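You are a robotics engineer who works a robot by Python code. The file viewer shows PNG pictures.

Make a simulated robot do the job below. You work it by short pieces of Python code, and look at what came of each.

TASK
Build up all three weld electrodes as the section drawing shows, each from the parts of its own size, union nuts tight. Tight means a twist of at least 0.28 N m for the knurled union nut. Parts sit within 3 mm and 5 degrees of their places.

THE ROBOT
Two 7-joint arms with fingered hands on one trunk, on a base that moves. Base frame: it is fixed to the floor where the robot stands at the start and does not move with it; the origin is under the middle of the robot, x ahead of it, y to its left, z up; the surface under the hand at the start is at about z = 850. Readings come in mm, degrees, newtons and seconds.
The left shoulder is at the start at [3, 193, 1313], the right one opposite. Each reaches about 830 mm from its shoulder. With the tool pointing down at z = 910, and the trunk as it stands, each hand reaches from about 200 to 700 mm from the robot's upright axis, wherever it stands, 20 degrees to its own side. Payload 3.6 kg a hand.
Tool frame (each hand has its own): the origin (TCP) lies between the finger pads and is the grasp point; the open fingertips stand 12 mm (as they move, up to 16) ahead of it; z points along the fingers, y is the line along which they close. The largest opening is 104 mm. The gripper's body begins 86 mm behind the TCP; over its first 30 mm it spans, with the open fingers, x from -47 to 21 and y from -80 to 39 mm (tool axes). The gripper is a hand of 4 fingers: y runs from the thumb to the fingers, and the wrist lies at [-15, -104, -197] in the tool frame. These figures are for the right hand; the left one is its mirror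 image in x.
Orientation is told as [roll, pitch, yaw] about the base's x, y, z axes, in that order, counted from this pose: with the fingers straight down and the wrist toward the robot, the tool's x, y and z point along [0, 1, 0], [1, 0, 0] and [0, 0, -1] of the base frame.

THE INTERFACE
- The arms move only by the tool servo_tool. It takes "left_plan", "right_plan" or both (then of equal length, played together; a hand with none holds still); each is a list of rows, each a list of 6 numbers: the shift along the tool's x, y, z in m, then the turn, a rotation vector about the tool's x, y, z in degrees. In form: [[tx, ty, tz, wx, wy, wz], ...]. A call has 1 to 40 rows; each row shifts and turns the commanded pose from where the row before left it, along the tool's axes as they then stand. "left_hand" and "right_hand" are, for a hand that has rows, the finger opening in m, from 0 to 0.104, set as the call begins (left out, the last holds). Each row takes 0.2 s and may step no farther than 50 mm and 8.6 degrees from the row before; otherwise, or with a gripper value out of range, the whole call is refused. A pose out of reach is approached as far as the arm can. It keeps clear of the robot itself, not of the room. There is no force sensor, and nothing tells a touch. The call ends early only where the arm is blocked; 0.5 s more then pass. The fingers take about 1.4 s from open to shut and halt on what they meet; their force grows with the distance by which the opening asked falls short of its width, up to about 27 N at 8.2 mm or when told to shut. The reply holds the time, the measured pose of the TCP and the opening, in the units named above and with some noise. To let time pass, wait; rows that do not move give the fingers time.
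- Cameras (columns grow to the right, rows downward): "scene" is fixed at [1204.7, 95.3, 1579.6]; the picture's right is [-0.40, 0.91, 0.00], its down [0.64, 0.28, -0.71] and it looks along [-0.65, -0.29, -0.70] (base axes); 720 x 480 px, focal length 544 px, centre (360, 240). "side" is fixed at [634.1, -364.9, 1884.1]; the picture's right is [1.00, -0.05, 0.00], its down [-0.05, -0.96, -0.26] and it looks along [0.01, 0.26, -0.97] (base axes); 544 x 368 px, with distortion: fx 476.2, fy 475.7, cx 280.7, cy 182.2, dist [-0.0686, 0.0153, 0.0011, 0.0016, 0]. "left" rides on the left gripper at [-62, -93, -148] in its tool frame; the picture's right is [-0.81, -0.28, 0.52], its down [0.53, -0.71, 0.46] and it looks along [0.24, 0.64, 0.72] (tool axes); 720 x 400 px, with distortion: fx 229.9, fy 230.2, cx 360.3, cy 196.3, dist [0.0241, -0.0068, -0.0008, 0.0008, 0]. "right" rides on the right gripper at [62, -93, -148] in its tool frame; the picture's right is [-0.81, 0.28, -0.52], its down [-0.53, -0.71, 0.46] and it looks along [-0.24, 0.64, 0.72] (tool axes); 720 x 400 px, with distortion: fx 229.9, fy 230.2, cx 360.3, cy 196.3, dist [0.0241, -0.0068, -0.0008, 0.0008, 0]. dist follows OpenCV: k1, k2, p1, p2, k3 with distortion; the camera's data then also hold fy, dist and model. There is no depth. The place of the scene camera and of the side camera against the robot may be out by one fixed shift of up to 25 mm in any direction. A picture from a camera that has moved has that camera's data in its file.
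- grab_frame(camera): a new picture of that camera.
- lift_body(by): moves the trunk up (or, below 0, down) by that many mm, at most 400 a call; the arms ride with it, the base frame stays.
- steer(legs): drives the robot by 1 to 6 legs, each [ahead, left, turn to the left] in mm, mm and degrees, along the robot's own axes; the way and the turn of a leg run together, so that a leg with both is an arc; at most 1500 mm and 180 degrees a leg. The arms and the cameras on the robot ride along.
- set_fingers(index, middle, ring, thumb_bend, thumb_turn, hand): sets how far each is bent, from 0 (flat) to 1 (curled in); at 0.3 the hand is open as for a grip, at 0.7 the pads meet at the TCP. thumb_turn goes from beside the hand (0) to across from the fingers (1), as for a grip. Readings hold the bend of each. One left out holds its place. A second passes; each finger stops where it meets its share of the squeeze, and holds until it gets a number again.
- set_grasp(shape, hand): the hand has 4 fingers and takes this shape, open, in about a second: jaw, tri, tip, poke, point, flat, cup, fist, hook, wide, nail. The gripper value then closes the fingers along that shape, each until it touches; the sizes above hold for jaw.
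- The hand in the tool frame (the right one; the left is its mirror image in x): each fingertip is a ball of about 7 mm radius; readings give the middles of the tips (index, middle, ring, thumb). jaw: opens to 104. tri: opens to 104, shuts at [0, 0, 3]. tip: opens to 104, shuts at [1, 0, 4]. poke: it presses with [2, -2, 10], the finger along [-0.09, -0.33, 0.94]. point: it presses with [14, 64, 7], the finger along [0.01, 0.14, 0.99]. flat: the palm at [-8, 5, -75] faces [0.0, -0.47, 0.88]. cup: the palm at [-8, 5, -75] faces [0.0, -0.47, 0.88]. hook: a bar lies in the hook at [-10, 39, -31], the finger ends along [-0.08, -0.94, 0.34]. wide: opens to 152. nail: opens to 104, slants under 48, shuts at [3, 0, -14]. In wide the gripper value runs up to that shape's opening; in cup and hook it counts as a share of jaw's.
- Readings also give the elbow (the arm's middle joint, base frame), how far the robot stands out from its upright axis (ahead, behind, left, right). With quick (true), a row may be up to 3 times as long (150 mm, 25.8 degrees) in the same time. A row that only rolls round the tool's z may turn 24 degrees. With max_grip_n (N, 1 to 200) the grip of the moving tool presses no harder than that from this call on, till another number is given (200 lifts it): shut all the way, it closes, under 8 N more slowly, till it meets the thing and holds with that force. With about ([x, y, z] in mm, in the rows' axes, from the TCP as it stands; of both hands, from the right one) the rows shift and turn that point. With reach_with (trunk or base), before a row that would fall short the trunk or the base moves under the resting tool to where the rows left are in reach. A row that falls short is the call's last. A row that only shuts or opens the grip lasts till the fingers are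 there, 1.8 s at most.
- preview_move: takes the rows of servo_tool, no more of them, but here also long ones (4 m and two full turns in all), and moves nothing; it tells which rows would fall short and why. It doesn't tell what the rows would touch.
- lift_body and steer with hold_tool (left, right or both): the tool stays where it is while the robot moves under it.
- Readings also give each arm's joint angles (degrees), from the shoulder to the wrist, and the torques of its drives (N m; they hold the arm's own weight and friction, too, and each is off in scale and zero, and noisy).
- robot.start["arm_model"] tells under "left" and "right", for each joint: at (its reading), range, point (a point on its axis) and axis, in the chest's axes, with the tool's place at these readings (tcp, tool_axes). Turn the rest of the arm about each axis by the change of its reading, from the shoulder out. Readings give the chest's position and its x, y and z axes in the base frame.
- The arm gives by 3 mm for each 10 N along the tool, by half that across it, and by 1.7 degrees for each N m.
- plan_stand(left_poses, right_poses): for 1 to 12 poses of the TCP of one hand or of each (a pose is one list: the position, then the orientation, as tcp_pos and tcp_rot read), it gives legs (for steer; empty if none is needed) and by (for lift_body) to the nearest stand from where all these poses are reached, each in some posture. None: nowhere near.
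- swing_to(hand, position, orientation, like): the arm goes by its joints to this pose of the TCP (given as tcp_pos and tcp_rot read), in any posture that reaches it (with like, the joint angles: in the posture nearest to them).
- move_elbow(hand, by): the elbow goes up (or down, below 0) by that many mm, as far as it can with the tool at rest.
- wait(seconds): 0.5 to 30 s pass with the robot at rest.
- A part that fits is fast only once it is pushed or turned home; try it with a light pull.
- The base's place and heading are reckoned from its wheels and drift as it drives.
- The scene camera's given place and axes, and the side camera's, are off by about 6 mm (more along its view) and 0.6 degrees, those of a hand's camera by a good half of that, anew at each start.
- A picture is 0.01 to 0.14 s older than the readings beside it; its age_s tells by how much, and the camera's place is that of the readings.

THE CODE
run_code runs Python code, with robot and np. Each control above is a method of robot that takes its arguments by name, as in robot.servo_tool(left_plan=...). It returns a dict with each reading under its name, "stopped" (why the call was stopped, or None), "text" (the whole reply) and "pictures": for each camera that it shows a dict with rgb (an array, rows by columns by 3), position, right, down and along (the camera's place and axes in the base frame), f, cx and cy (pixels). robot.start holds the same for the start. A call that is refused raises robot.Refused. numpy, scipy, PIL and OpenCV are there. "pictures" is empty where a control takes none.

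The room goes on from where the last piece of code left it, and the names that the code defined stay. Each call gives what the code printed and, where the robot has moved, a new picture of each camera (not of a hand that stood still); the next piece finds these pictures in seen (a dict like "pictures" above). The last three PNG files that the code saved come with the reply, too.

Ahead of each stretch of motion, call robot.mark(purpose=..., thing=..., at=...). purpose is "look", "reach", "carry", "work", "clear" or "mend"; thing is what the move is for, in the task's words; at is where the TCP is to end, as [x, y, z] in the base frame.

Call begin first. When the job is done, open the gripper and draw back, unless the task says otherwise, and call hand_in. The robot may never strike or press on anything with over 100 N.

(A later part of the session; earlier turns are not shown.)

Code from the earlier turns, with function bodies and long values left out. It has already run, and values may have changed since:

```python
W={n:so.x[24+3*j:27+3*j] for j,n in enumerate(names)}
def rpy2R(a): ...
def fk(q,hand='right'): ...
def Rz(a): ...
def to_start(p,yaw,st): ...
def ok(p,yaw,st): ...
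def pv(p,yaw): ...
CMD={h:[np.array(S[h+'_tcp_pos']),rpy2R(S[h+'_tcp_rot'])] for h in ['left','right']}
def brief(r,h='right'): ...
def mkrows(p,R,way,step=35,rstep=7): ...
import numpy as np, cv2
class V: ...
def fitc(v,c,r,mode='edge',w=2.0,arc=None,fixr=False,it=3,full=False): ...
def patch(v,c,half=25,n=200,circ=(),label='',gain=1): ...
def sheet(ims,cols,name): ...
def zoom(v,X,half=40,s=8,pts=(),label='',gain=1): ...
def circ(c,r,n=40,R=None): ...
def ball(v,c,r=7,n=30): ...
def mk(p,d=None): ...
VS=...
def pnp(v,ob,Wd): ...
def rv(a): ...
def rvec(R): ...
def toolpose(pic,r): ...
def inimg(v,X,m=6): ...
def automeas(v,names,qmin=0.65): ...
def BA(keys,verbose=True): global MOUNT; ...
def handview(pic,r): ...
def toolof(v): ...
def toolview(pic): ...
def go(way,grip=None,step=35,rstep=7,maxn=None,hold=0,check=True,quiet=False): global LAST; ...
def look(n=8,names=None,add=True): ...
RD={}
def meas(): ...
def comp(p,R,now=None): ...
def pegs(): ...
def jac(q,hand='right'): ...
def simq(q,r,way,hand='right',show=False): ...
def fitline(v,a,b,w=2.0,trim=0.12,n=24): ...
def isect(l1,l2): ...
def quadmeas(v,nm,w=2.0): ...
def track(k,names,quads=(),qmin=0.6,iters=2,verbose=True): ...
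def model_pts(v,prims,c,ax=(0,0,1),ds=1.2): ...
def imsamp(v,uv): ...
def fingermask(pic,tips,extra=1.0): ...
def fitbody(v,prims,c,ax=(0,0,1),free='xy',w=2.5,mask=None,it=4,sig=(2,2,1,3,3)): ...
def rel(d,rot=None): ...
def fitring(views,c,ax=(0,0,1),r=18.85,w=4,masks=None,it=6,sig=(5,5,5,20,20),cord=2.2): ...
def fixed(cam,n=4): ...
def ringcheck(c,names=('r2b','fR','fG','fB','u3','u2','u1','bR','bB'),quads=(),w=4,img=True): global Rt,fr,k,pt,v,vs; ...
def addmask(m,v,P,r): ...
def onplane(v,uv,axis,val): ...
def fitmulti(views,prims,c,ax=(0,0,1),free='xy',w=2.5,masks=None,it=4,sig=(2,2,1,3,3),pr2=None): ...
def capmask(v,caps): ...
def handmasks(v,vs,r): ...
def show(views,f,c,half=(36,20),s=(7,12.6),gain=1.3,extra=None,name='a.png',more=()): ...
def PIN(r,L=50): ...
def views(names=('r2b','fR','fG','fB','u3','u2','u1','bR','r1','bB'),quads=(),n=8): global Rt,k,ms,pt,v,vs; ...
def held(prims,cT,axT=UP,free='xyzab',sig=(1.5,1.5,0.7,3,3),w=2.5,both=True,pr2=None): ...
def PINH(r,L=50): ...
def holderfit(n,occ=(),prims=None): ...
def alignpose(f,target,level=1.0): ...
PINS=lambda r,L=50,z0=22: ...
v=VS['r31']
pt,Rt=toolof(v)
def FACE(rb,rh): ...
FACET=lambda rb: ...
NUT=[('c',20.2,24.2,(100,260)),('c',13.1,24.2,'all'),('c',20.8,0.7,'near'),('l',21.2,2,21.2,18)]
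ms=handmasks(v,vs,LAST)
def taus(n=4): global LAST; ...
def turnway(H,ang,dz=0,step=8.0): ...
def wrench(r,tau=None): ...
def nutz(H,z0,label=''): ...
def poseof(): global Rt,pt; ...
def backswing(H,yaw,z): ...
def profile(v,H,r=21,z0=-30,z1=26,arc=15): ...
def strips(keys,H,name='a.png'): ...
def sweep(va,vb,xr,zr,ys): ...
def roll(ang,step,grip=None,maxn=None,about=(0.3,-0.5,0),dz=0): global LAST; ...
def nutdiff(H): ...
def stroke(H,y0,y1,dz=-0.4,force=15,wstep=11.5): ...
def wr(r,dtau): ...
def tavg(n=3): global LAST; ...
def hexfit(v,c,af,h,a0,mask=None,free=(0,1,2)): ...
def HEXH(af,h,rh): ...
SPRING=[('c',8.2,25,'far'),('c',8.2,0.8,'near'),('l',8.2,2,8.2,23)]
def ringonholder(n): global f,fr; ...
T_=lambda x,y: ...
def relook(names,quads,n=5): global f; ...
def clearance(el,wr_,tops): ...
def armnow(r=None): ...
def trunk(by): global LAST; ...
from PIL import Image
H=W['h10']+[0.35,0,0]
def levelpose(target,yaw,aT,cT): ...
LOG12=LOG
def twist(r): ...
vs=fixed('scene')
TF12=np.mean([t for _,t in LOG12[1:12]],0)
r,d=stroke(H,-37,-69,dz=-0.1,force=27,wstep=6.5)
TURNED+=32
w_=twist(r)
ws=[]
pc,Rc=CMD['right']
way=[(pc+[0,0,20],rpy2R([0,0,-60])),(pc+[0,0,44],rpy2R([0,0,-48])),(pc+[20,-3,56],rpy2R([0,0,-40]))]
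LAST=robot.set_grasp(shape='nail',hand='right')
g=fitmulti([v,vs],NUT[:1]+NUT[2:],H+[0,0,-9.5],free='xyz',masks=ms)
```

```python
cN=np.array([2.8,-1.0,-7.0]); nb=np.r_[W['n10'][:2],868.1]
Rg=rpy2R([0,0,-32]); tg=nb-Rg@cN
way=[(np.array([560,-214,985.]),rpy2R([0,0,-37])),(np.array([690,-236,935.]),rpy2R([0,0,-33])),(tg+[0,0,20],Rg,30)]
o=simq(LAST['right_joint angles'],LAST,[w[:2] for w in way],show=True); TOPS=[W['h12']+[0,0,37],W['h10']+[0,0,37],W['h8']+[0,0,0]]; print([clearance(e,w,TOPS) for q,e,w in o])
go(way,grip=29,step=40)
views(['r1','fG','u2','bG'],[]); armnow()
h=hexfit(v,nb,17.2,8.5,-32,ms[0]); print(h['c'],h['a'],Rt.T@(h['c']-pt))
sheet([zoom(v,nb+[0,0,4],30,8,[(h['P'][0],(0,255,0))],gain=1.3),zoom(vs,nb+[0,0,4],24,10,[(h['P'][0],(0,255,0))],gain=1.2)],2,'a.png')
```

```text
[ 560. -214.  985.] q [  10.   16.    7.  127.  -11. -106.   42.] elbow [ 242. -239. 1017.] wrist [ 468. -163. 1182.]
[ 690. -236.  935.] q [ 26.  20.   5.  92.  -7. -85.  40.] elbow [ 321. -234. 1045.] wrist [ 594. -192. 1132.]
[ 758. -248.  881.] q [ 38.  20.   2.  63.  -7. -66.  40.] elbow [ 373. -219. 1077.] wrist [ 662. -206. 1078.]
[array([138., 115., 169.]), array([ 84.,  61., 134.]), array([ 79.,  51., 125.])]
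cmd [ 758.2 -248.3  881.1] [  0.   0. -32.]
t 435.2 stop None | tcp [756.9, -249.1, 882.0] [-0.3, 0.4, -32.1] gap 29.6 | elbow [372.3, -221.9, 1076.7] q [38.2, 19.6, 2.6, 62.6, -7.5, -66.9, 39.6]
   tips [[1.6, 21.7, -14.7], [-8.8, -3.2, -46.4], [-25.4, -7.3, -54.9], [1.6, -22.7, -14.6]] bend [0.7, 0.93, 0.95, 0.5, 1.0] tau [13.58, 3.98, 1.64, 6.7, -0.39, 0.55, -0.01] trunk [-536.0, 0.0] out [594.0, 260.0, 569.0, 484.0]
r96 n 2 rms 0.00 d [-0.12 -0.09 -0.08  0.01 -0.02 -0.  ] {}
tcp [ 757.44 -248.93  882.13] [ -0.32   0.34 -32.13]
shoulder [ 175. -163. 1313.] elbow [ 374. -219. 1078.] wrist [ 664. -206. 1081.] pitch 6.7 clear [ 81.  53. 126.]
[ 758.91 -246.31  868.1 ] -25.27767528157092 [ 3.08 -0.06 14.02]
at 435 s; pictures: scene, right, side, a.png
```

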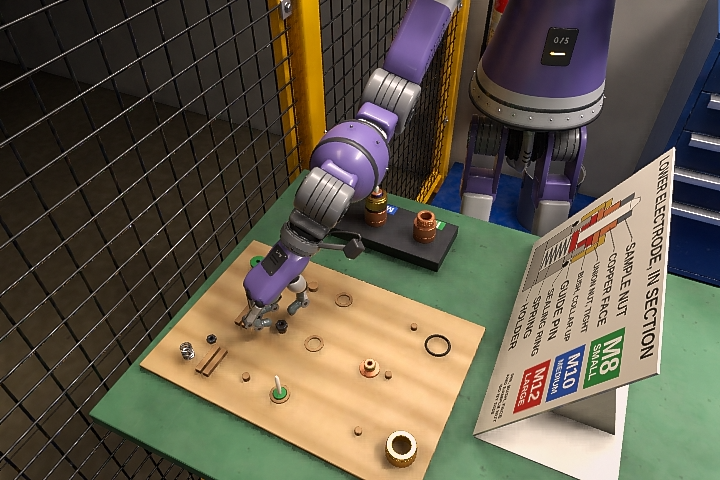

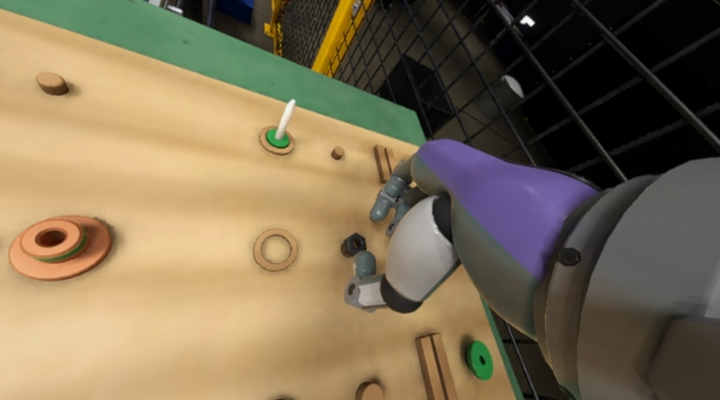

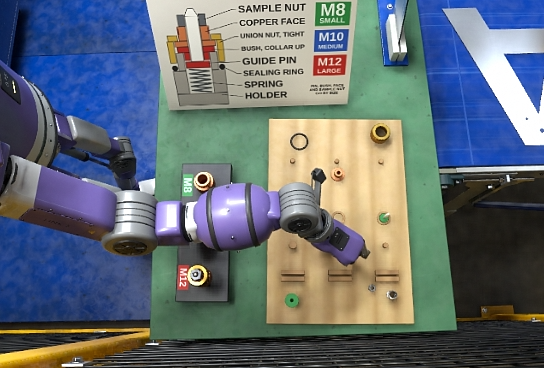

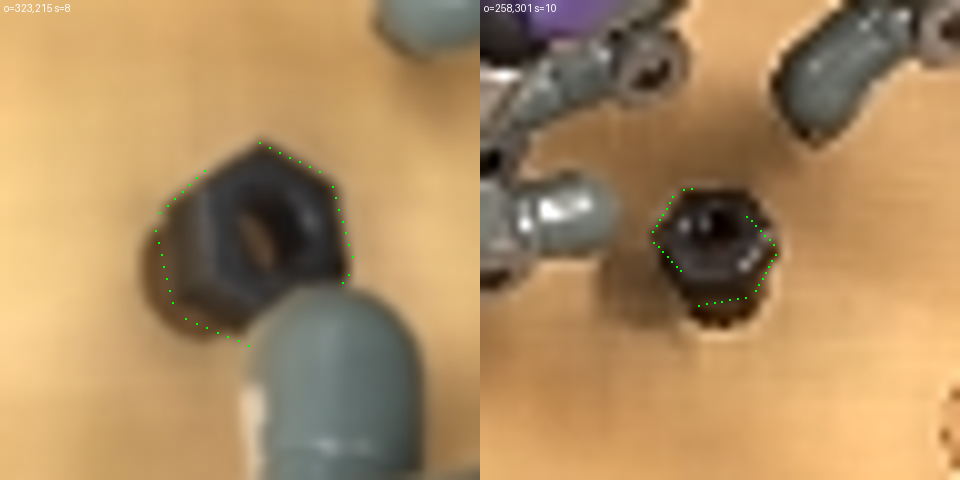

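```python
h2=hexfit(vs,nb,17.2,8.5,-28); print(h2['c'],h2['a'])
nb=np.r_[h['c'][:2]*0.75+h2['c'][:2]*0.25,868.1]; Rg=rpy2R([0,0,-28]); cN=np.array([2.6,-0.8,-7.2]); tg=nb-Rg@cN
go([comp(tg,Rg,(pt,Rt))+(10,)])
views(['r1','fG','u2','bG'],[])
h=hexfit(v,nb,17.2,8.5,-27,ms[0]); print(h['c'],h['a'],Rt.T@(h['c']-pt))
tp=np.array(LAST['right_fingertips'])@Rt.T+pt
sheet([zoom(x,nb+[0,0,4],hh,ss,[(h['P'][0],(0,255,0))]+[(ball(x,t,6.2),(0,255,255)) for t in tp[[0,3]]],gain=1.3) for x,hh,ss in ((v,30,8),(vs,24,10))],2,'a.png')
```

```text
[ 759.6  -245.48  868.1 ] -29.2364302533365
cmd [ 759.4 -248.2  859.9] [  0.3  -0.4 -27.9]
t 436.3 stop None | tcp [759.3, -248.8, 860.4] [0.1, -0.3, -27.9] gap 29.6 | elbow [368.4, -221.3, 1076.4] q [37.3, 20.1, 2.2, 59.2, -4.9, -60.5, 36.4]
   tips [[1.6, 21.7, -14.7], [-8.8, -3.2, -46.4], [-25.4, -7.3, -54.9], [1.6, -22.7, -14.6]] bend [0.7, 0.93, 0.95, 0.5, 1.0] tau [14.14, 4.8, 1.81, 6.46, -0.22, 0.64, -0.04] trunk [-536.0, 0.0] out [597.0, 260.0, 569.0, 485.0]
r97 n 1 rms 0.01 d [ 0.27  0.76  0.39 -0.03  0.04 -0.05] {}
tcp [ 758.7  -249.33  860.37] [  0.04  -0.23 -27.91]
[ 759.   -246.55  868.1 ] -31.324836863464224 [ 2.6  -1.01 -7.73]
at 436 s; pictures: scene, right, side, a.png
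```

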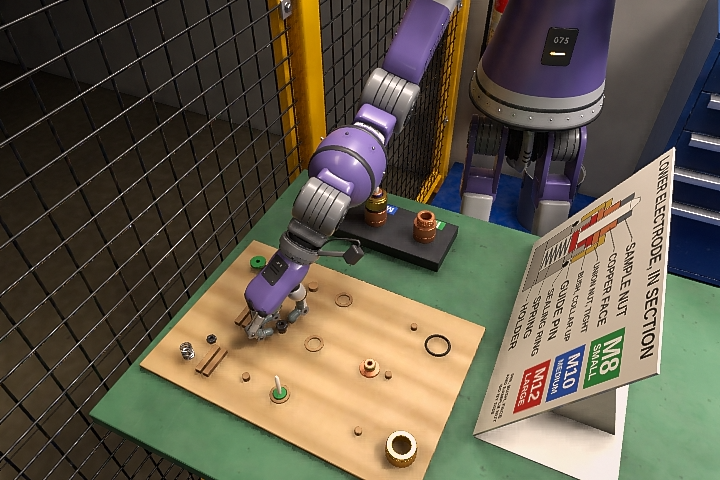

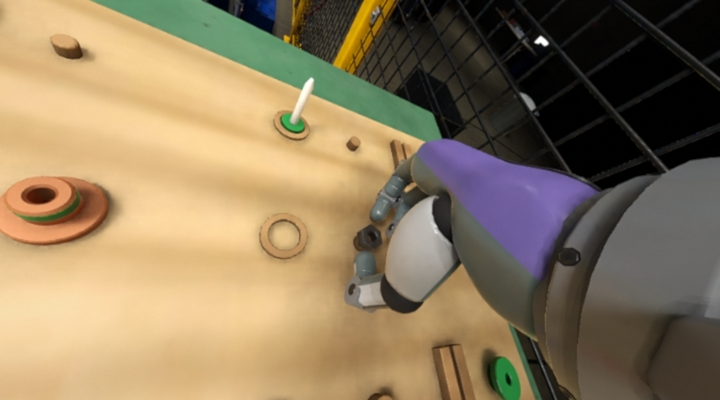

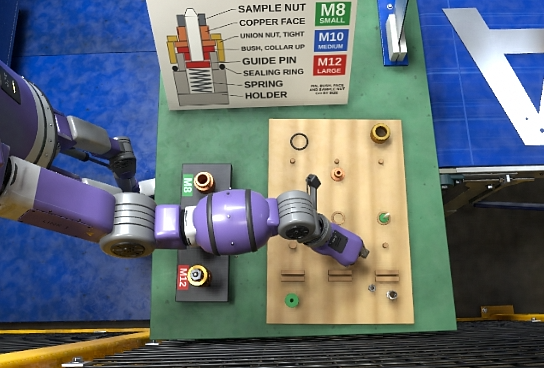

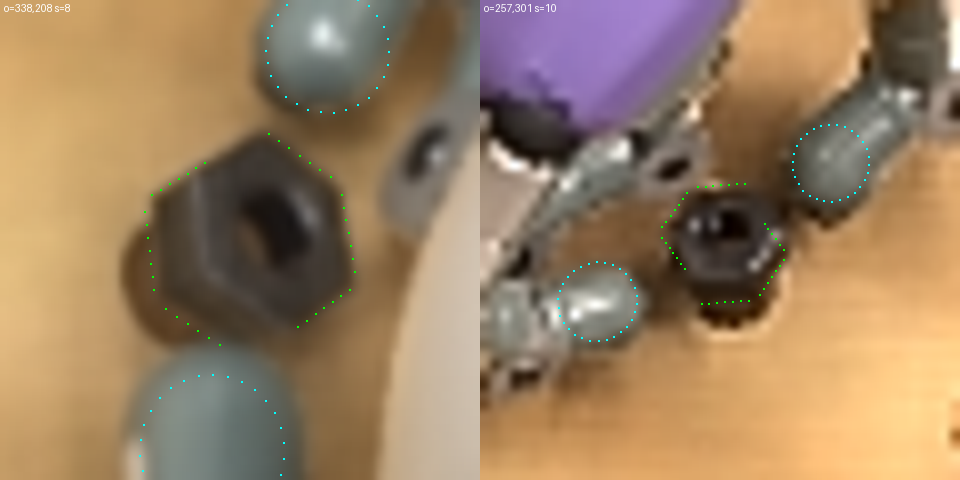

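```python
go([rel([0,0,-1.0])],grip=0,maxn=5,hold=1,check=False)
robot.mark(purpose='carry',thing='sample nut M10',at=[468,-203,942])
go([rel([0,0,24])+(8,)])
views(['r1','fG','u2','bG'],[])
nbh=pt+Rt@np.array([2.6,-1.0,-8.7]); h=hexfit(v,nbh,17.2,8.5,-29,ms[0]); print(h['c'],h['a'],Rt.T@(h['c']-pt))
tp=np.array(LAST['right_fingertips'])@Rt.T+pt
sheet([zoom(x,nbh+[0,0,4],hh,ss,[(h['P'][0],(0,255,0))]+[(ball(x,t,6.2),(0,255,255)) for t in tp[[0,3]]],gain=1.3) for x,hh,ss in ((v,30,8),(vs,24,10))],2,'a.png')
```

```text
cmd [ 759.4 -248.2  858.9] [  0.3  -0.4 -27.9]
t 438.2 stop None | tcp [758.6, -248.9, 858.0] [0.1, -0.2, -27.8] gap 12.6 | elbow [368.4, -221.3, 1076.4] q [37.4, 20.1, 2.1, 58.8, -4.9, -60.3, 36.4]
   tips [[3.6, 13.2, -13.8], [-9.6, -5.0, -54.8], [-24.5, -7.3, -62.2], [3.6, -15.1, -15.3]] bend [0.74, 0.98, 1.0, 0.5, 1.0] tau [14.05, 4.52, 1.86, 6.88, -0.29, 0.55, 0.01] trunk [-536.0, 0.0] out [593.0, 260.0, 569.0, 485.0]
cmd [ 759.4 -248.2  882.9] [  0.3  -0.4 -27.9]
t 439.4 stop None | tcp [758.5, -249.2, 882.4] [0.0, -0.2, -27.9] gap 12.5 | elbow [368.0, -228.2, 1078.3] q [37.2, 20.7, 2.7, 63.8, -4.1, -65.0, 35.2]
   tips [[3.6, 13.2, -13.8], [-8.9, -3.6, -56.9], [-26.0, -5.1, -63.8], [3.6, -15.1, -15.3]] bend [0.74, 0.99, 1.0, 0.5, 1.0] tau [14.41, 5.27, 2.37, 6.82, -0.25, 0.51, -0.05] trunk [-536.0, 0.0] out [592.0, 260.0, 569.0, 485.0]
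r98 n 1 rms 0.01 d [ 0.19 -0.2   0.27  0.01  0.03  0.02] {}
tcp [ 758.99 -249.41  882.67] [ -0.01  -0.23 -27.93]
[ 759.9  -246.69  891.36] -26.54455731610729 [ 2.83 -0.43 -8.7 ]
at 439 s; pictures: scene, right, side, a.png
```

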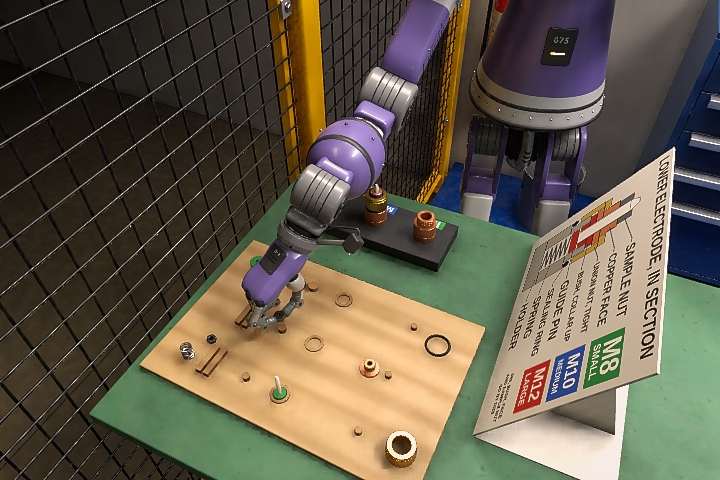

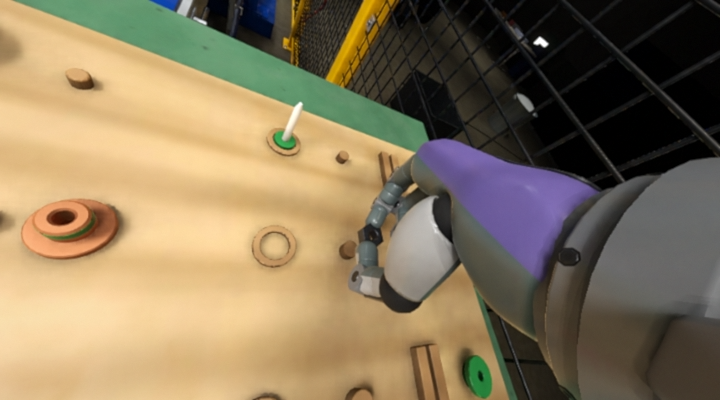

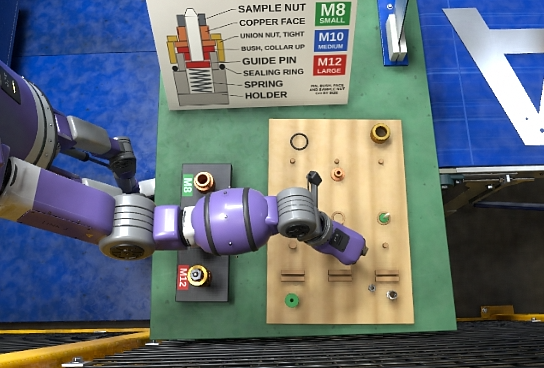

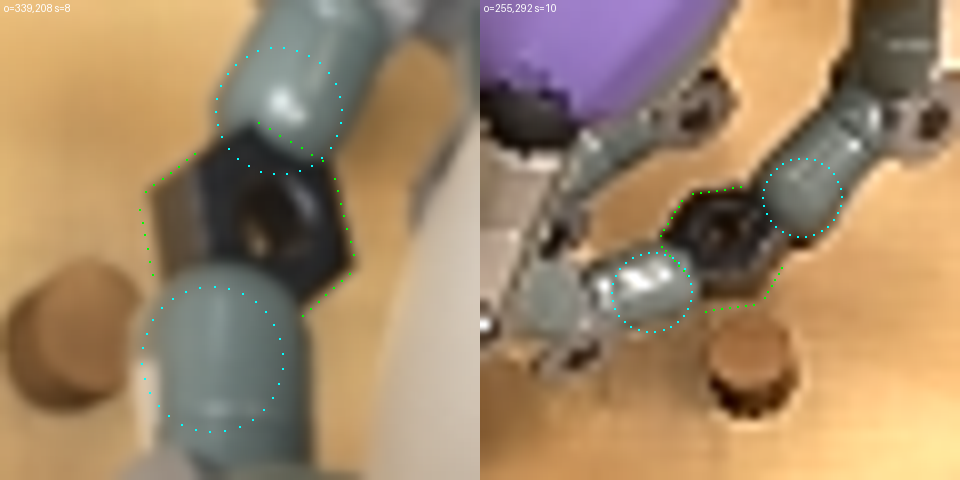

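```python
cN=np.array([3.2,-0.8,-9.4]); Rp=rpy2R([0,0,-24]); tip=np.r_[H[:2]+[-0.3,0.1],964.5]
pp=tip+[0,0,6]-Rp@cN+[0,-0.3,-1]
way=[(np.array([690,-238,935.]),rpy2R([0,0,-27])),(np.array([570,-218,972.]),rpy2R([0,0,-25])),(np.array([495,-207,970.]),Rp,28),(pp,Rp,14)]
o=simq(LAST['right_joint angles'],LAST,[w[:2] for w in way],show=True)
go(way)
views(['h8','r1','fG'],['L8','L10'])
nbh=pt+Rt@cN; h=hexfit(v,nbh,17.2,8.5,-23,ms[0]); print(h['c'],h['a'],Rt.T@(h['c']-pt)); h2=hexfit(vs,nbh,17.2,8.5,-23); print(h2['c'],Rt.T@(h2['c']-pt))
m0=ms[0]|capmask(v,[(nbh+[0,0,2],nbh+[0,0,6],11)])
fp=fitmulti([v,vs],PINS(3.9,49.5,37),tip-[0,0,49.5],free='xyz',masks=[m0,ms[1]],sig=(1,1,1,1,1)); print('tip',fp['c']+[0,0,49.5]-H,fp['n'],fp['inl'])
sheet([zoom(x,nbh+[0,0,-4],hh,ss,[(h['P'][0],(0,255,0)),(fp['P'][i],(255,0,0))],gain=1.5) for i,(x,hh,ss) in enumerate(((v,34,7),(vs,20,12)))],2,'a.png')
```

```text
[ 690. -238.  935.] q [ 24.  21.   6.  93.  -2. -82.  35.] elbow [ 317. -245. 1046.] wrist [ 590. -204. 1132.]
[ 570. -218.  972.] q [  7.  20.   9. 125.  -1. -97.  35.] elbow [ 231. -262. 1022.] wrist [ 469. -187. 1169.]
[ 495. -207.  970.] q [ -6.  17.  10. 139.  -3. -98.  37.] elbow [ 162. -266. 1018.] wrist [ 393. -178. 1167.]
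[ 470. -204.  960.] q [-12.  16.   9. 142.  -5. -96.  38.] elbow [ 130. -267. 1021.] wrist [ 369. -175. 1157.]
cmd [ 470.2 -204.3  960.1] [  0.   0. -24.]
t 442.2 stop None | tcp [469.7, -204.9, 963.0] [-0.4, 0.0, -23.8] gap 12.5 | elbow [133.8, -271.7, 1021.4] q [-11.8, 17.2, 8.8, 142.7, -4.6, -97.0, 39.0]
   tips [[3.6, 13.2, -13.8], [-8.9, -3.6, -56.9], [-26.0, -5.1, -63.8], [3.6, -15.1, -15.3]] bend [0.74, 0.99, 1.0, 0.5, 1.0] tau [3.02, 2.38, 2.41, 6.44, -0.31, 0.47, -0.01] trunk [-536.0, 0.0] out [479.0, 260.0, 569.0, 366.0]
r99 n 10 rms 0.15 d [ 0.14 -0.74  0.61 -0.16 -0.07 -0.03] {}
tcp [ 470.13 -204.98  962.94] [ -0.49   0.14 -23.91]
[ 470.56 -201.55  972.31] -20.511267019541222 [ 3.24 -1.03 -9.4 ]
[ 473.49 -200.96  972.31] [ 4.96  1.42 -9.42]
tip [-0.66  1.19 34.08] [5, 12] 0.7058823529411765
at 442 s; pictures: scene, right, side, a.png
```

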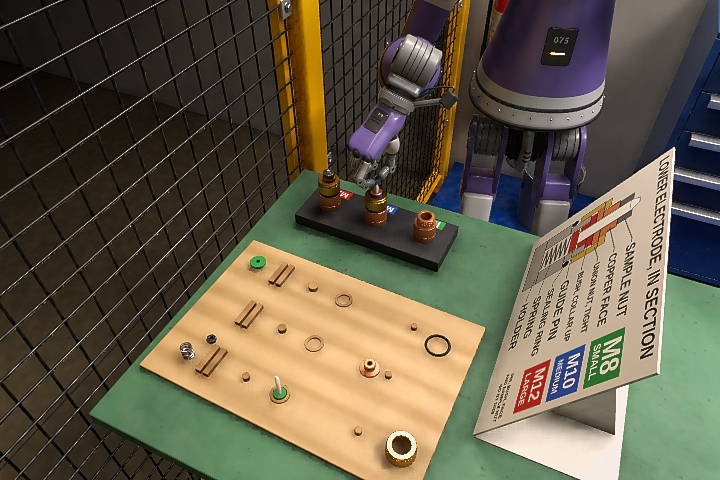

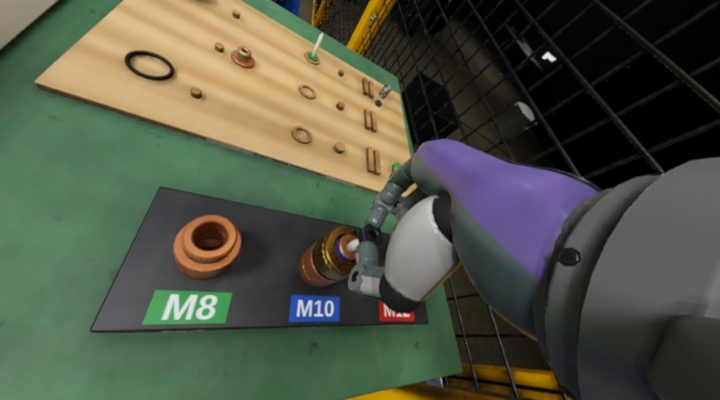

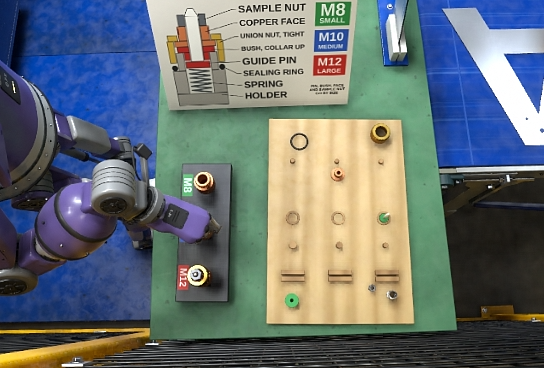

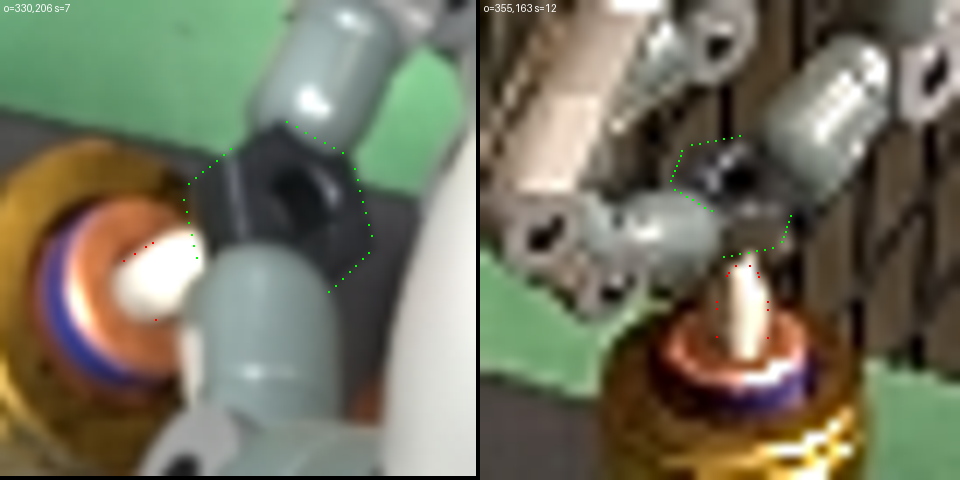

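```python
f=dict(cT=np.array([3.3,-1.0,-9.4]),ax=np.array([0,0,1.])); ctr=H+[-0.4,0.3,0]
go([alignpose(f,ctr+[0,0,38],0)+(6,),alignpose(f,ctr+[0,0,23.4],0)+(3.7,)])
views(['h8','r1','fG'],['L8','L10'])
nbh=pt+Rt@f['cT']; h=hexfit(v,nbh,17.2,8.5,-22,ms[0]); print(h['c']-H,h['a'],Rt.T@(h['c']-pt))
sheet([zoom(x,nbh+[0,0,0],hh,ss,[(h['P'][0],(0,255,0))],gain=1.5) for i,(x,hh,ss) in enumerate(((v,34,7),(vs,20,12)))],2,'a.png')
```

```text
cmd [ 470.2 -203.3  939.4] [  0.   0. -24.]
t 443.9 stop None | tcp [471.5, -203.8, 941.8] [-0.4, 0.1, -23.8] gap 11.6 | elbow [123.8, -271.5, 1024.6] q [-13.8, 16.2, 7.9, 139.9, -6.0, -92.3, 39.9]
   tips [[3.6, 11.0, -14.8], [-8.9, -3.6, -56.9], [-26.0, -5.1, -63.8], [3.0, -13.9, -15.9]] bend [0.74, 0.99, 1.0, 0.5, 1.0] tau [1.86, 2.03, 2.52, 6.37, -0.4, 0.5, -0.05] trunk [-536.0, 0.0] out [479.0, 260.0, 569.0, 365.0]
r100 n 11 rms 0.15 d [ 0.26 -0.16 -0.57 -0.15 -0.08  0.03] {}
tcp [ 470.27 -203.86  942.04] [ -0.45   0.24 -23.95]
[-0.52  1.61 23.2 ] -5.581865704380725 [ 4.27 -1.68 -9.4 ]
at 444 s; pictures: scene, right, side, a.png
```

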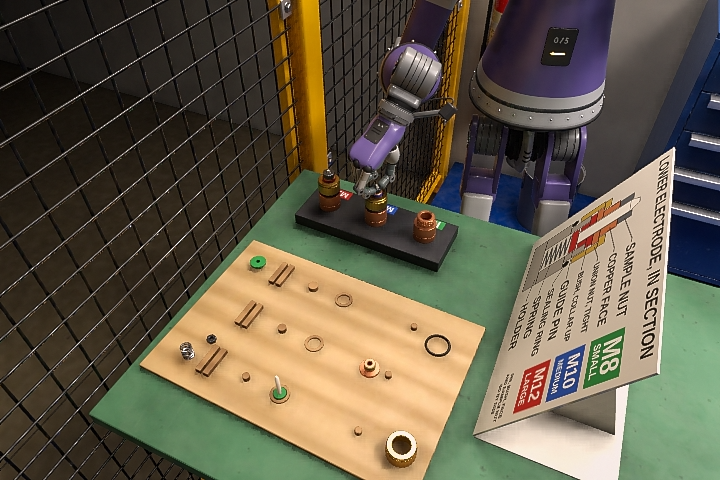

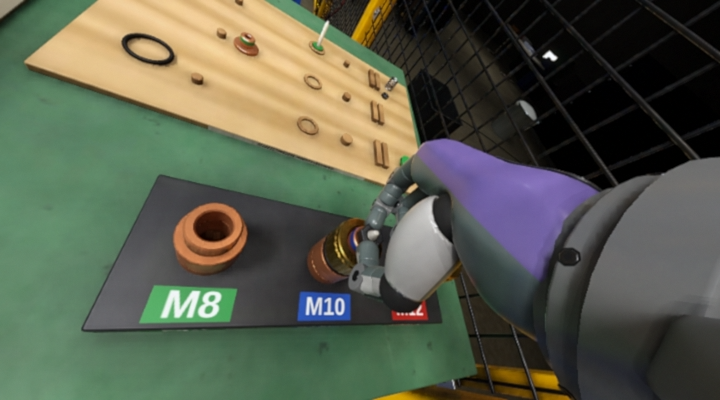

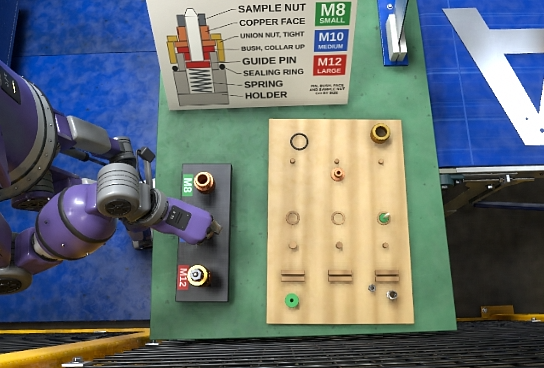

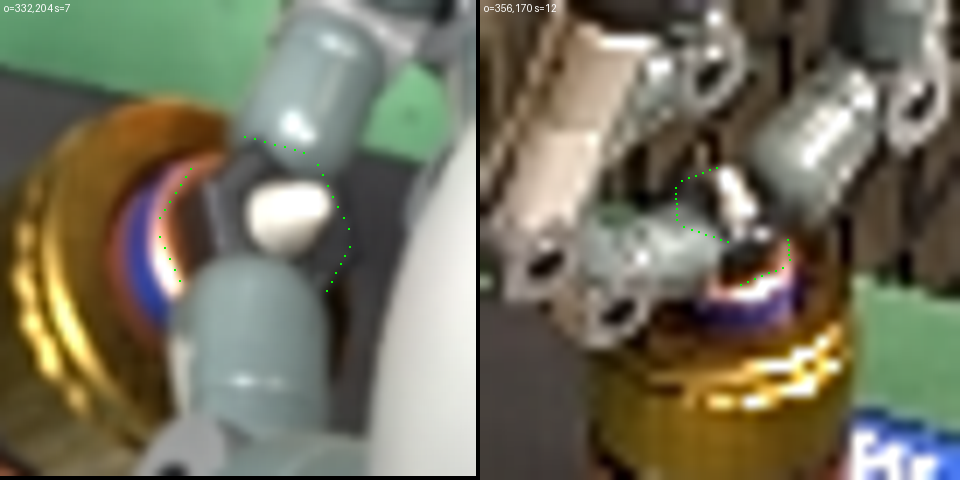

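```python
robot.mark(purpose='clear',thing='sample nut M10',at=[470,-203,972])
go([],grip=30,hold=1,check=False,quiet=True)
go([rel([0,0,16])+(16,),(CMD['right'][0]+[6,-1,34],CMD['right'][1],20)])
views(['h8','r1','fG'],['L8','L10'])
h=hexfit(v,H+[0,0,22.4],17.2,8.5,-22,ms[0]); print(h['c']-H,h['a'])
sd=fixed('side',4)
sheet([zoom(x,H+[0,0,20],hh,ss,gain=1.6) for i,(x,hh,ss) in enumerate(((v,34,7),(vs,20,12)))]+[zoom(vs,W['h12']+[0,0,20],20,12,gain=1.6)],3,'a.png')
for kk in ('r100','r85','r80'): print(RD[kk]['chest position'],np.round(RD[kk]['chest axes'],3).tolist(),RD[kk]['trunk travel left (down, up)'])
```

```text
cmd [ 476.2 -204.3  973.4] [  0.   0. -24.]
t 446.3 stop None | tcp [476.0, -204.9, 974.8] [-0.4, 0.1, -23.8] gap 29.8 | elbow [150.0, -271.4, 1020.5] q [-8.9, 17.5, 9.2, 143.2, -3.7, -100.2, 37.9]
   tips [[2.0, 21.8, -13.8], [-9.4, -4.1, -46.1], [-24.7, -6.7, -56.2], [1.4, -23.3, -15.0]] bend [0.7, 0.93, 0.95, 0.5, 1.0] tau [2.63, 3.23, 2.81, 5.89, -0.23, 0.48, -0.11] trunk [-536.0, 0.0] out [479.0, 260.0, 569.0, 368.0]
r101 n 11 rms 0.14 d [-0.39 -0.85 -0.21 -0.01  0.1  -0.  ] {}
tcp [ 476.53 -204.29  975.32] [ -0.55   0.02 -23.94]
[ 1.64  1.63 22.4 ] -20.935967386795184
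[105.1, 17.8, 1315.7] [[0.958, 0.26, -0.118], [-0.262, 0.965, 0.0], [0.114, 0.031, 0.993]] [-536.0, 0.0]
[147.5, 29.4, 1255.3] [[0.908, 0.246, -0.339], [-0.262, 0.965, 0.0], [0.328, 0.089, 0.941]] [-474.0, 62.0]
[152.4, 31.2, 1244.7] [[0.899, 0.244, -0.364], [-0.262, 0.965, 0.0], [0.352, 0.095, 0.931]] [-464.0, 73.0]
at 446 s; pictures: scene, right, side, a.png
```

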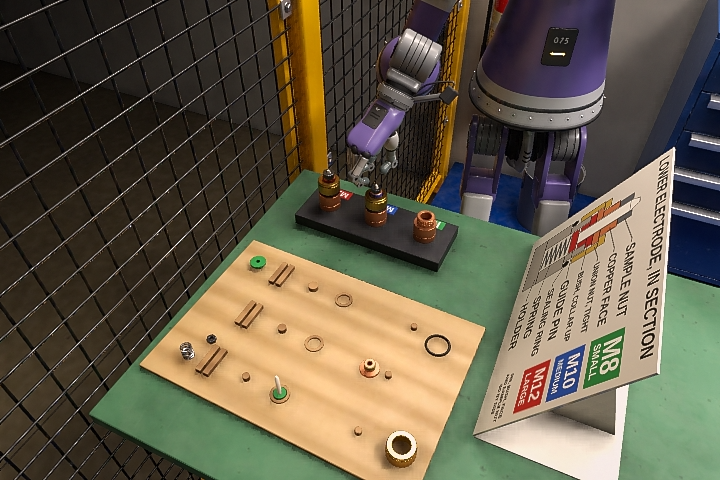

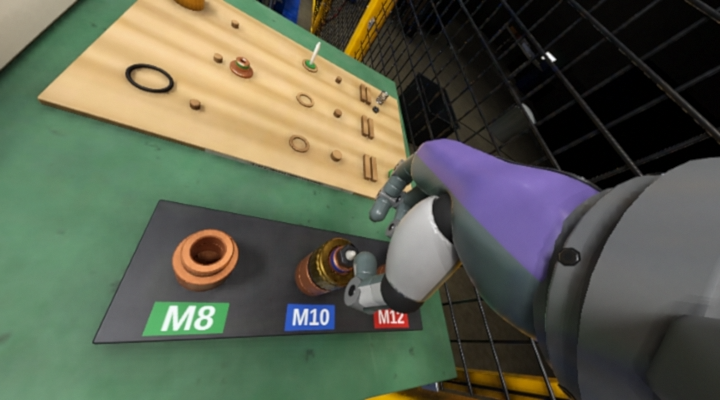

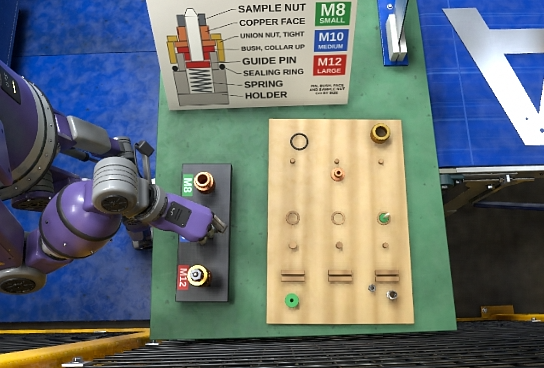

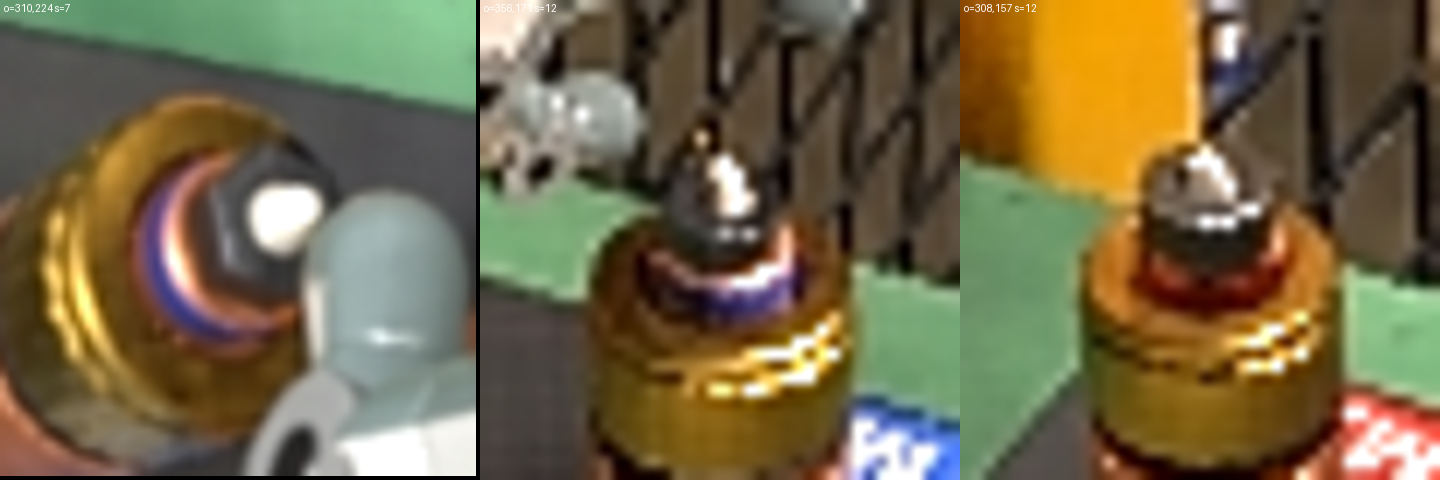

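```python
def chest(d):
    p=np.radians(6.8+2.35*(np.sqrt(d+8)-np.sqrt(8))); hd=np.array([0.965,0.262,0]); up=np.array([0,0,1.])
    c=np.array([105.1,17.8,1315.7-d*0.975])+hd*200*(np.sin(p)-np.sin(np.radians(6.8)))
    return {'chest position':c,'chest axes':np.array([hd*np.cos(p)-up*np.sin(p),[-0.262,0.965,0],hd*np.sin(p)+up*np.cos(p)])}
print(chest(73)['chest position'],chest(62)['chest position'])
SPR=fitmulti([vs,sd],SPRING,np.r_[W['s3'][:2],859.2],free='xy'); print('s3',SPR['c'],SPR['n'])
def planfar(way_up,d,way_low,q0=None):
    o=simq(LAST['right_joint angles'] if q0 is None else q0,chest(0),way_up,show=True); q=o[-1][0]; p,R=way_up[-1]
    for dd in np.linspace(0,d,6)[1:]:
        o1=simq(q,chest(dd),[(np.array(p)-[0,0,dd],R)]); q=o1[0][0]
    print('after trunk',np.round(q),np.round(o1[0][1]),clearance(o1[0][1],o1[0][2],TOPS))
    o2=simq(q,chest(d),way_low,show=True); print([clearance(e,w,TOPS).tolist() for q,e,w in o2]); return o2
for d in (85,100):
  for yaw in (-12,-24):
    print('==',d,yaw)
    planfar([([600,-250,1005],[0,0,-22]),([826,-346,1035],[0,0,yaw])],d,[([852,-354,905],[0,0,yaw]),([860.5,-358,864],[0,0,yaw])])
```

```text
[ 152.37   30.63 1244.53] [ 147.67   29.36 1255.25]
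s3 [ 860.22 -357.56  859.2 ] [30, 30]
== 85 -12
[ 600 -250 1005] q [ 12.  26.  14. 121.   8. -99.  31.] elbow [ 266. -286. 1040.] wrist [ 497. -225. 1202.]
[ 826 -346 1035] q [ 62.  35.   2.  43.  17. -66.   1.] elbow [ 441. -275. 1192.] wrist [ 721. -339. 1232.]
after trunk [ 63.  38.   8.  66.  22. -76.   4.] [ 449. -292. 1058.] [ 33.  70. 171.]
[ 852 -354  905] q [ 69.  36.   5.  49.  20. -64.   0.] elbow [ 467. -277. 1072.] wrist [ 747. -347. 1102.]
[ 860. -358.  864.] q [ 73.  35.   4.  35.  20. -54.  -4.] elbow [ 479. -267. 1084.] wrist [ 755. -351. 1061.]
[[48.0, 70.0, 166.0], [61.0, 74.0, 165.0]]
== 85 -24
[ 600 -250 1005] q [ 12.  26.  14. 121.   8. -99.  31.] elbow [ 266. -286. 1040.] wrist [ 497. -225. 1202.]
[ 826 -346 1035] q [ 62.  32.   2.  45.   7. -69.  16.] elbow [ 443. -264. 1188.] wrist [ 724. -317. 1232.]
after trunk [ 64.  36.   7.  67.  12. -79.  17.] [ 453. -280. 1054.] [ 30.  58. 158.]
[ 852 -354  905] q [ 69.  34.   5.  51.  10. -67.  15.] elbow [ 469. -267. 1067.] wrist [ 750. -325. 1102.]
[ 860. -358.  864.] q [ 72.  33.   4.  38.  10. -56.  14.] elbow [ 479. -258. 1076.] wrist [ 759. -329. 1061.]
[[45.0, 60.0, 155.0], [57.0, 63.0, 154.0]]
== 100 -12
[ 600 -250 1005] q [ 12.  26.  14. 121.   8. -99.  31.] elbow [ 266. -286. 1040.] wrist [ 497. -225. 1202.]
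[ 826 -346 1035] q [ 62.  35.   2.  43.  17. -66.   1.] elbow [ 441. -275. 1192.] wrist [ 721. -339. 1232.]
after trunk [ 63.  39.   8.  67.  22. -77.   5.] [ 450. -293. 1040.] [ 15.  59. 162.]
[ 852 -354  905] q [ 70.  37.   6.  53.  21. -68.   1.] elbow [ 469. -281. 1056.] wrist [ 747. -347. 1102.]
[ 860. -358.  864.] q [ 72.  36.   5.  41.  21. -59.  -2.] elbow [ 477. -272. 1061.] wrist [ 755. -351. 1061.]
[[30.0, 59.0, 159.0], [38.0, 57.0, 154.0]]
== 100 -24
[ 600 -250 1005] q [ 12.  26.  14. 121.   8. -99.  31.] elbow [ 266. -286. 1040.] wrist [ 497. -225. 1202.]
[ 826 -346 1035] q [ 62.  32.   2.  45.   7. -69.  16.] elbow [ 443. -264. 1188.] wrist [ 724. -317. 1232.]
after trunk [ 64.  36.   8.  69.  12. -80.  17.] [ 454. -281. 1035.] [ 12.  46. 149.]
[ 852 -354  905] q [ 69.  35.   5.  55.  11. -70.  15.] elbow [ 471. -270. 1051.] wrist [ 750. -325. 1102.]
[ 860. -358.  864.] q [ 71.  34.   5.  44.  10. -61.  14.] elbow [ 477. -263. 1054.] wrist [ 759. -329. 1061.]
[[29.0, 48.0, 147.0], [36.0, 47.0, 143.0]]
at 446 s; pictures: none, as the robot has not moved
```

```python
robot.mark(purpose='reach',thing='spring',at=[860,-360,864])
way=[(np.array([520,-216,990.]),rpy2R([0,0,-23])),(np.array([640,-262,1012.]),rpy2R([0,0,-22])),(np.array([826,-346,1035.]),rpy2R([0,0,-22]))]
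go(way,step=42)
trunk(-85)
t=robot.preview_move(right_plan=mkrows(*CMD['right'],[([853,-357,905],[0,0,-22]),([860.5,-360,863],[0,0,-22])])[0]); print(t['text'])
```

```text
cmd [ 826. -346. 1035.] [  0.   0. -22.]
t 448.9 stop None | tcp [824.8, -347.2, 1037.2] [-0.2, 0.6, -22.1] gap 29.8 | elbow [444.6, -265.2, 1190.2] q [62.8, 32.6, 2.1, 44.0, 8.1, -68.6, 12.8]
   tips [[2.0, 21.8, -13.8], [-9.4, -4.1, -46.1], [-25.0, -6.0, -54.5], [1.4, -23.3, -15.0]] bend [0.7, 0.93, 0.95, 0.5, 1.0] tau [15.99, 4.56, 1.86, 6.95, -0.15, 0.72, 0.0] trunk [-536.0, 0.0] out [640.0, 260.0, 569.0, 597.0]
t 450.5 stop None | tcp [826.8, -346.6, 952.9] [-0.2, 0.1, -22.1] gap 29.8 | elbow [454.6, -276.5, 1052.9] q [64.6, 35.4, 8.9, 67.3, 11.7, -79.8, 13.8]
   tips [[2.0, 21.8, -13.8], [-9.4, -4.1, -46.1], [-25.0, -6.0, -54.5], [1.4, -23.3, -15.0]] bend [0.7, 0.93, 0.95, 0.5, 1.0] tau [13.43, 6.9, 2.18, 6.41, -0.18, 0.67, 0.01] trunk [-451.0, 85.0] out [641.0, 260.0, 554.0, 597.0]
shoulder [ 227. -149. 1221.] elbow [ 457. -278. 1052.] wrist [ 726. -321. 1151.] pitch 23.1 clear [ 28.  55. 155.]
left [404.2, 587.0, 1074.3] [-12.1, 489.4, 1310.1]
cmd by preview [ 825.84 -346.15  951.4 ] guess [ 826. -346.  950.]
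every row is in reach
right fingertips at the last pose, as now bent (base frame): [[881.0, -367.0, 878.0], [853.0, -367.0, 911.0], [844.0, -381.0, 919.0], [839.0, -350.0, 879.0]]
at 450 s; pictures: scene, right, left, side
```

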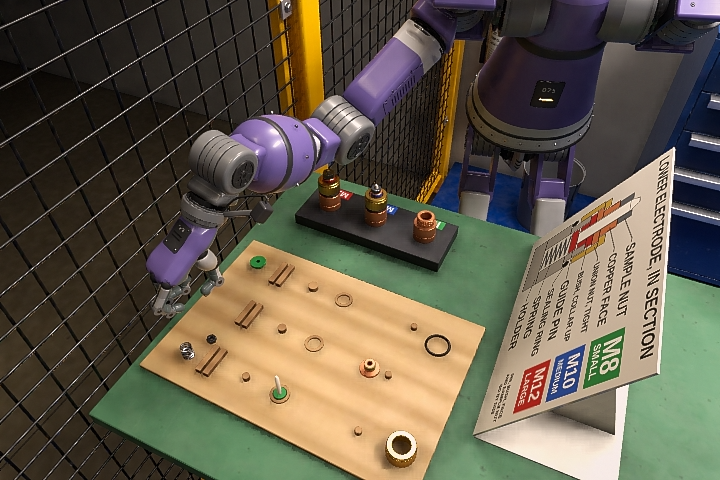

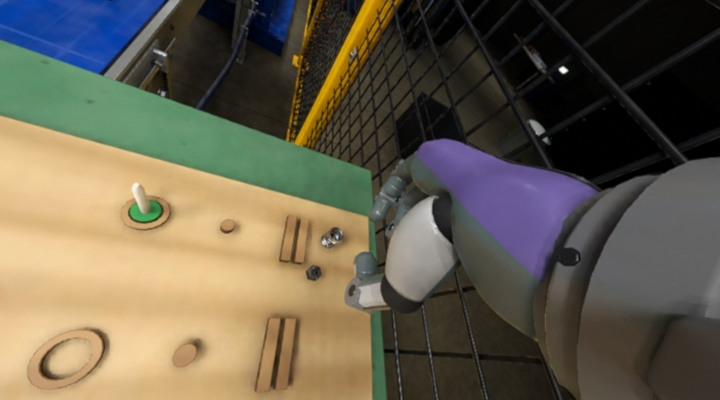

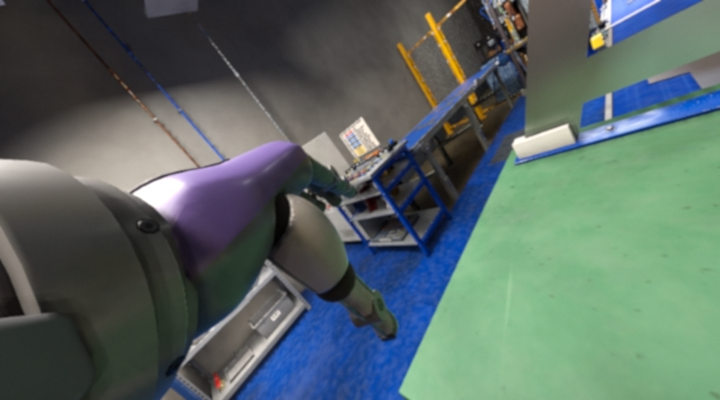

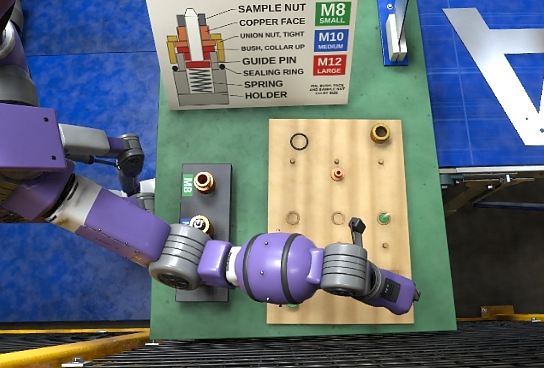

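```python
cS=np.array([3,-1.2,5.]); sb=np.array([860.2,-356.8,859.2]); Rg=rpy2R([0,0,-22]); tg=sb-Rg@cS
go([(np.array([848,-355,912.]),Rg),(tg+[0,0,22],Rg,26)],grip=30)
views(['bG','fG'],[]); armnow()
f=fitmulti([v,vs],SPRING,sb,masks=ms,free='xy'); print(f['c'],f['n'],f['inl'],'tool',Rt.T@(f['c']-pt))
f1=fitmulti([v],SPRING,sb,masks=ms,free='xy'); print(f1['c'],f1['n'],f1['inl'],'tool',Rt.T@(f1['c']-pt))
show([v,vs],f,f['c']+[0,0,12],half=(36,22),s=(7,11))
```

```text
cmd [ 860.2 -360.   886.2] [  0.   0. -22.]
t 451.8 stop None | tcp [859.2, -360.9, 888.1] [-0.3, 0.2, -22.1] gap 29.8 | elbow [478.1, -261.9, 1075.6] q [72.1, 33.7, 6.0, 42.8, 10.0, -61.6, 10.3]
   tips [[2.0, 21.8, -13.8], [-9.4, -4.1, -46.1], [-25.0, -6.0, -54.5], [1.4, -23.3, -15.0]] bend [0.7, 0.93, 0.95, 0.5, 1.0] tau [14.8, 6.05, 2.51, 6.81, -0.05, 0.54, 0.03] trunk [-451.0, 85.0] out [670.0, 260.0, 554.0, 619.0]
no features
tcp [ 859.58 -360.73  888.08] [ -0.37   0.22 -22.1 ]
shoulder [ 227. -149. 1221.] elbow [ 479. -263. 1074.] wrist [ 759. -335. 1085.] pitch 23.1 clear [ 54.  63. 156.]
[ 859.77 -358.52  859.2 ] [58, 30] 0.5 tool [ 2.3  -0.54 28.86]
[ 859.84 -357.31  859.2 ] [59] 0.3728813559322034 tool [ 3.46 -0.93 28.86]
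at 452 s; pictures: scene, right, side, a.png
```

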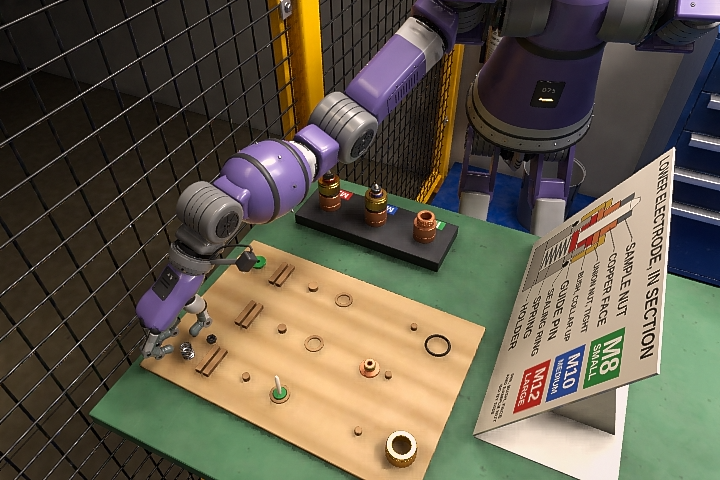

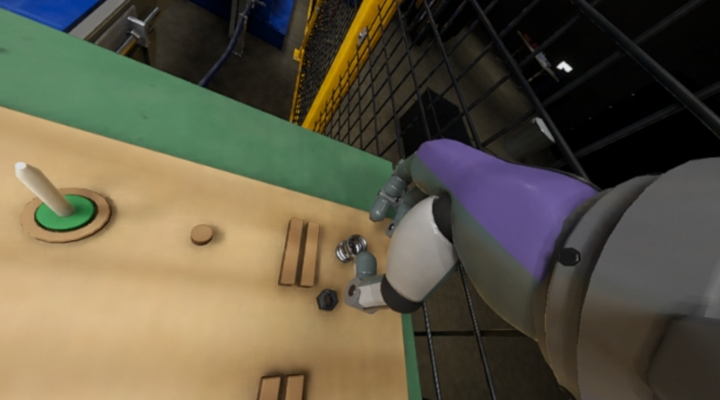

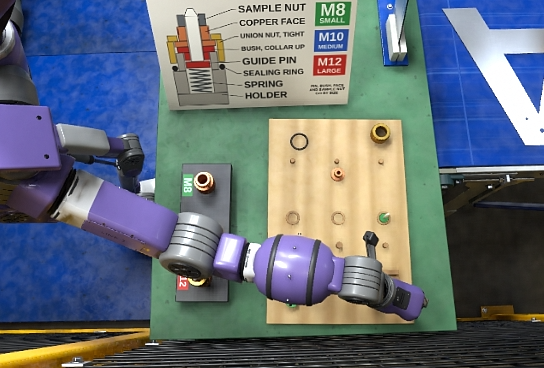

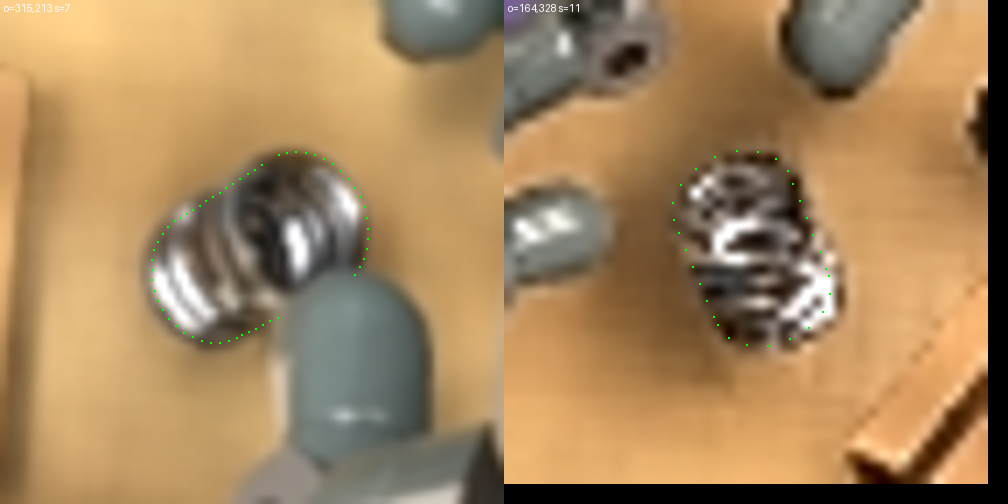

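```python
ims=[]
for kk in RD:
    p_=np.array(RD[kk]['right_tcp_pos'])
    for s in ('s1','s2'):
        if np.linalg.norm((p_-W[s])[:2])<25 and 875<p_[2]<930 and len(ims)<3 and int(kk[1:])<60:
            ims.append(zoom(VS[kk],W[s]-[0,0,12],30,7,label=kk+s,gain=1.3)); print(kk,s,p_)
ims.append(zoom(v,sb+[0,0,12],30,7,gain=1.3))
sd=fixed('side',6)
ims.append(Image.fromarray(np.clip(sd.im,0,255).astype(np.uint8)).crop((155,0,265,110)).resize((420,420),Image.BICUBIC))
sheet(ims,len(ims),'a.png')
```

```text
r6 s1 [ 769.5 -149.6  902.1]
r7 s1 [ 770.7 -149.3  880. ]
r57 s2 [ 799.9 -184.7  891.1]
at 452 s; pictures: none, as the robot has not moved
```

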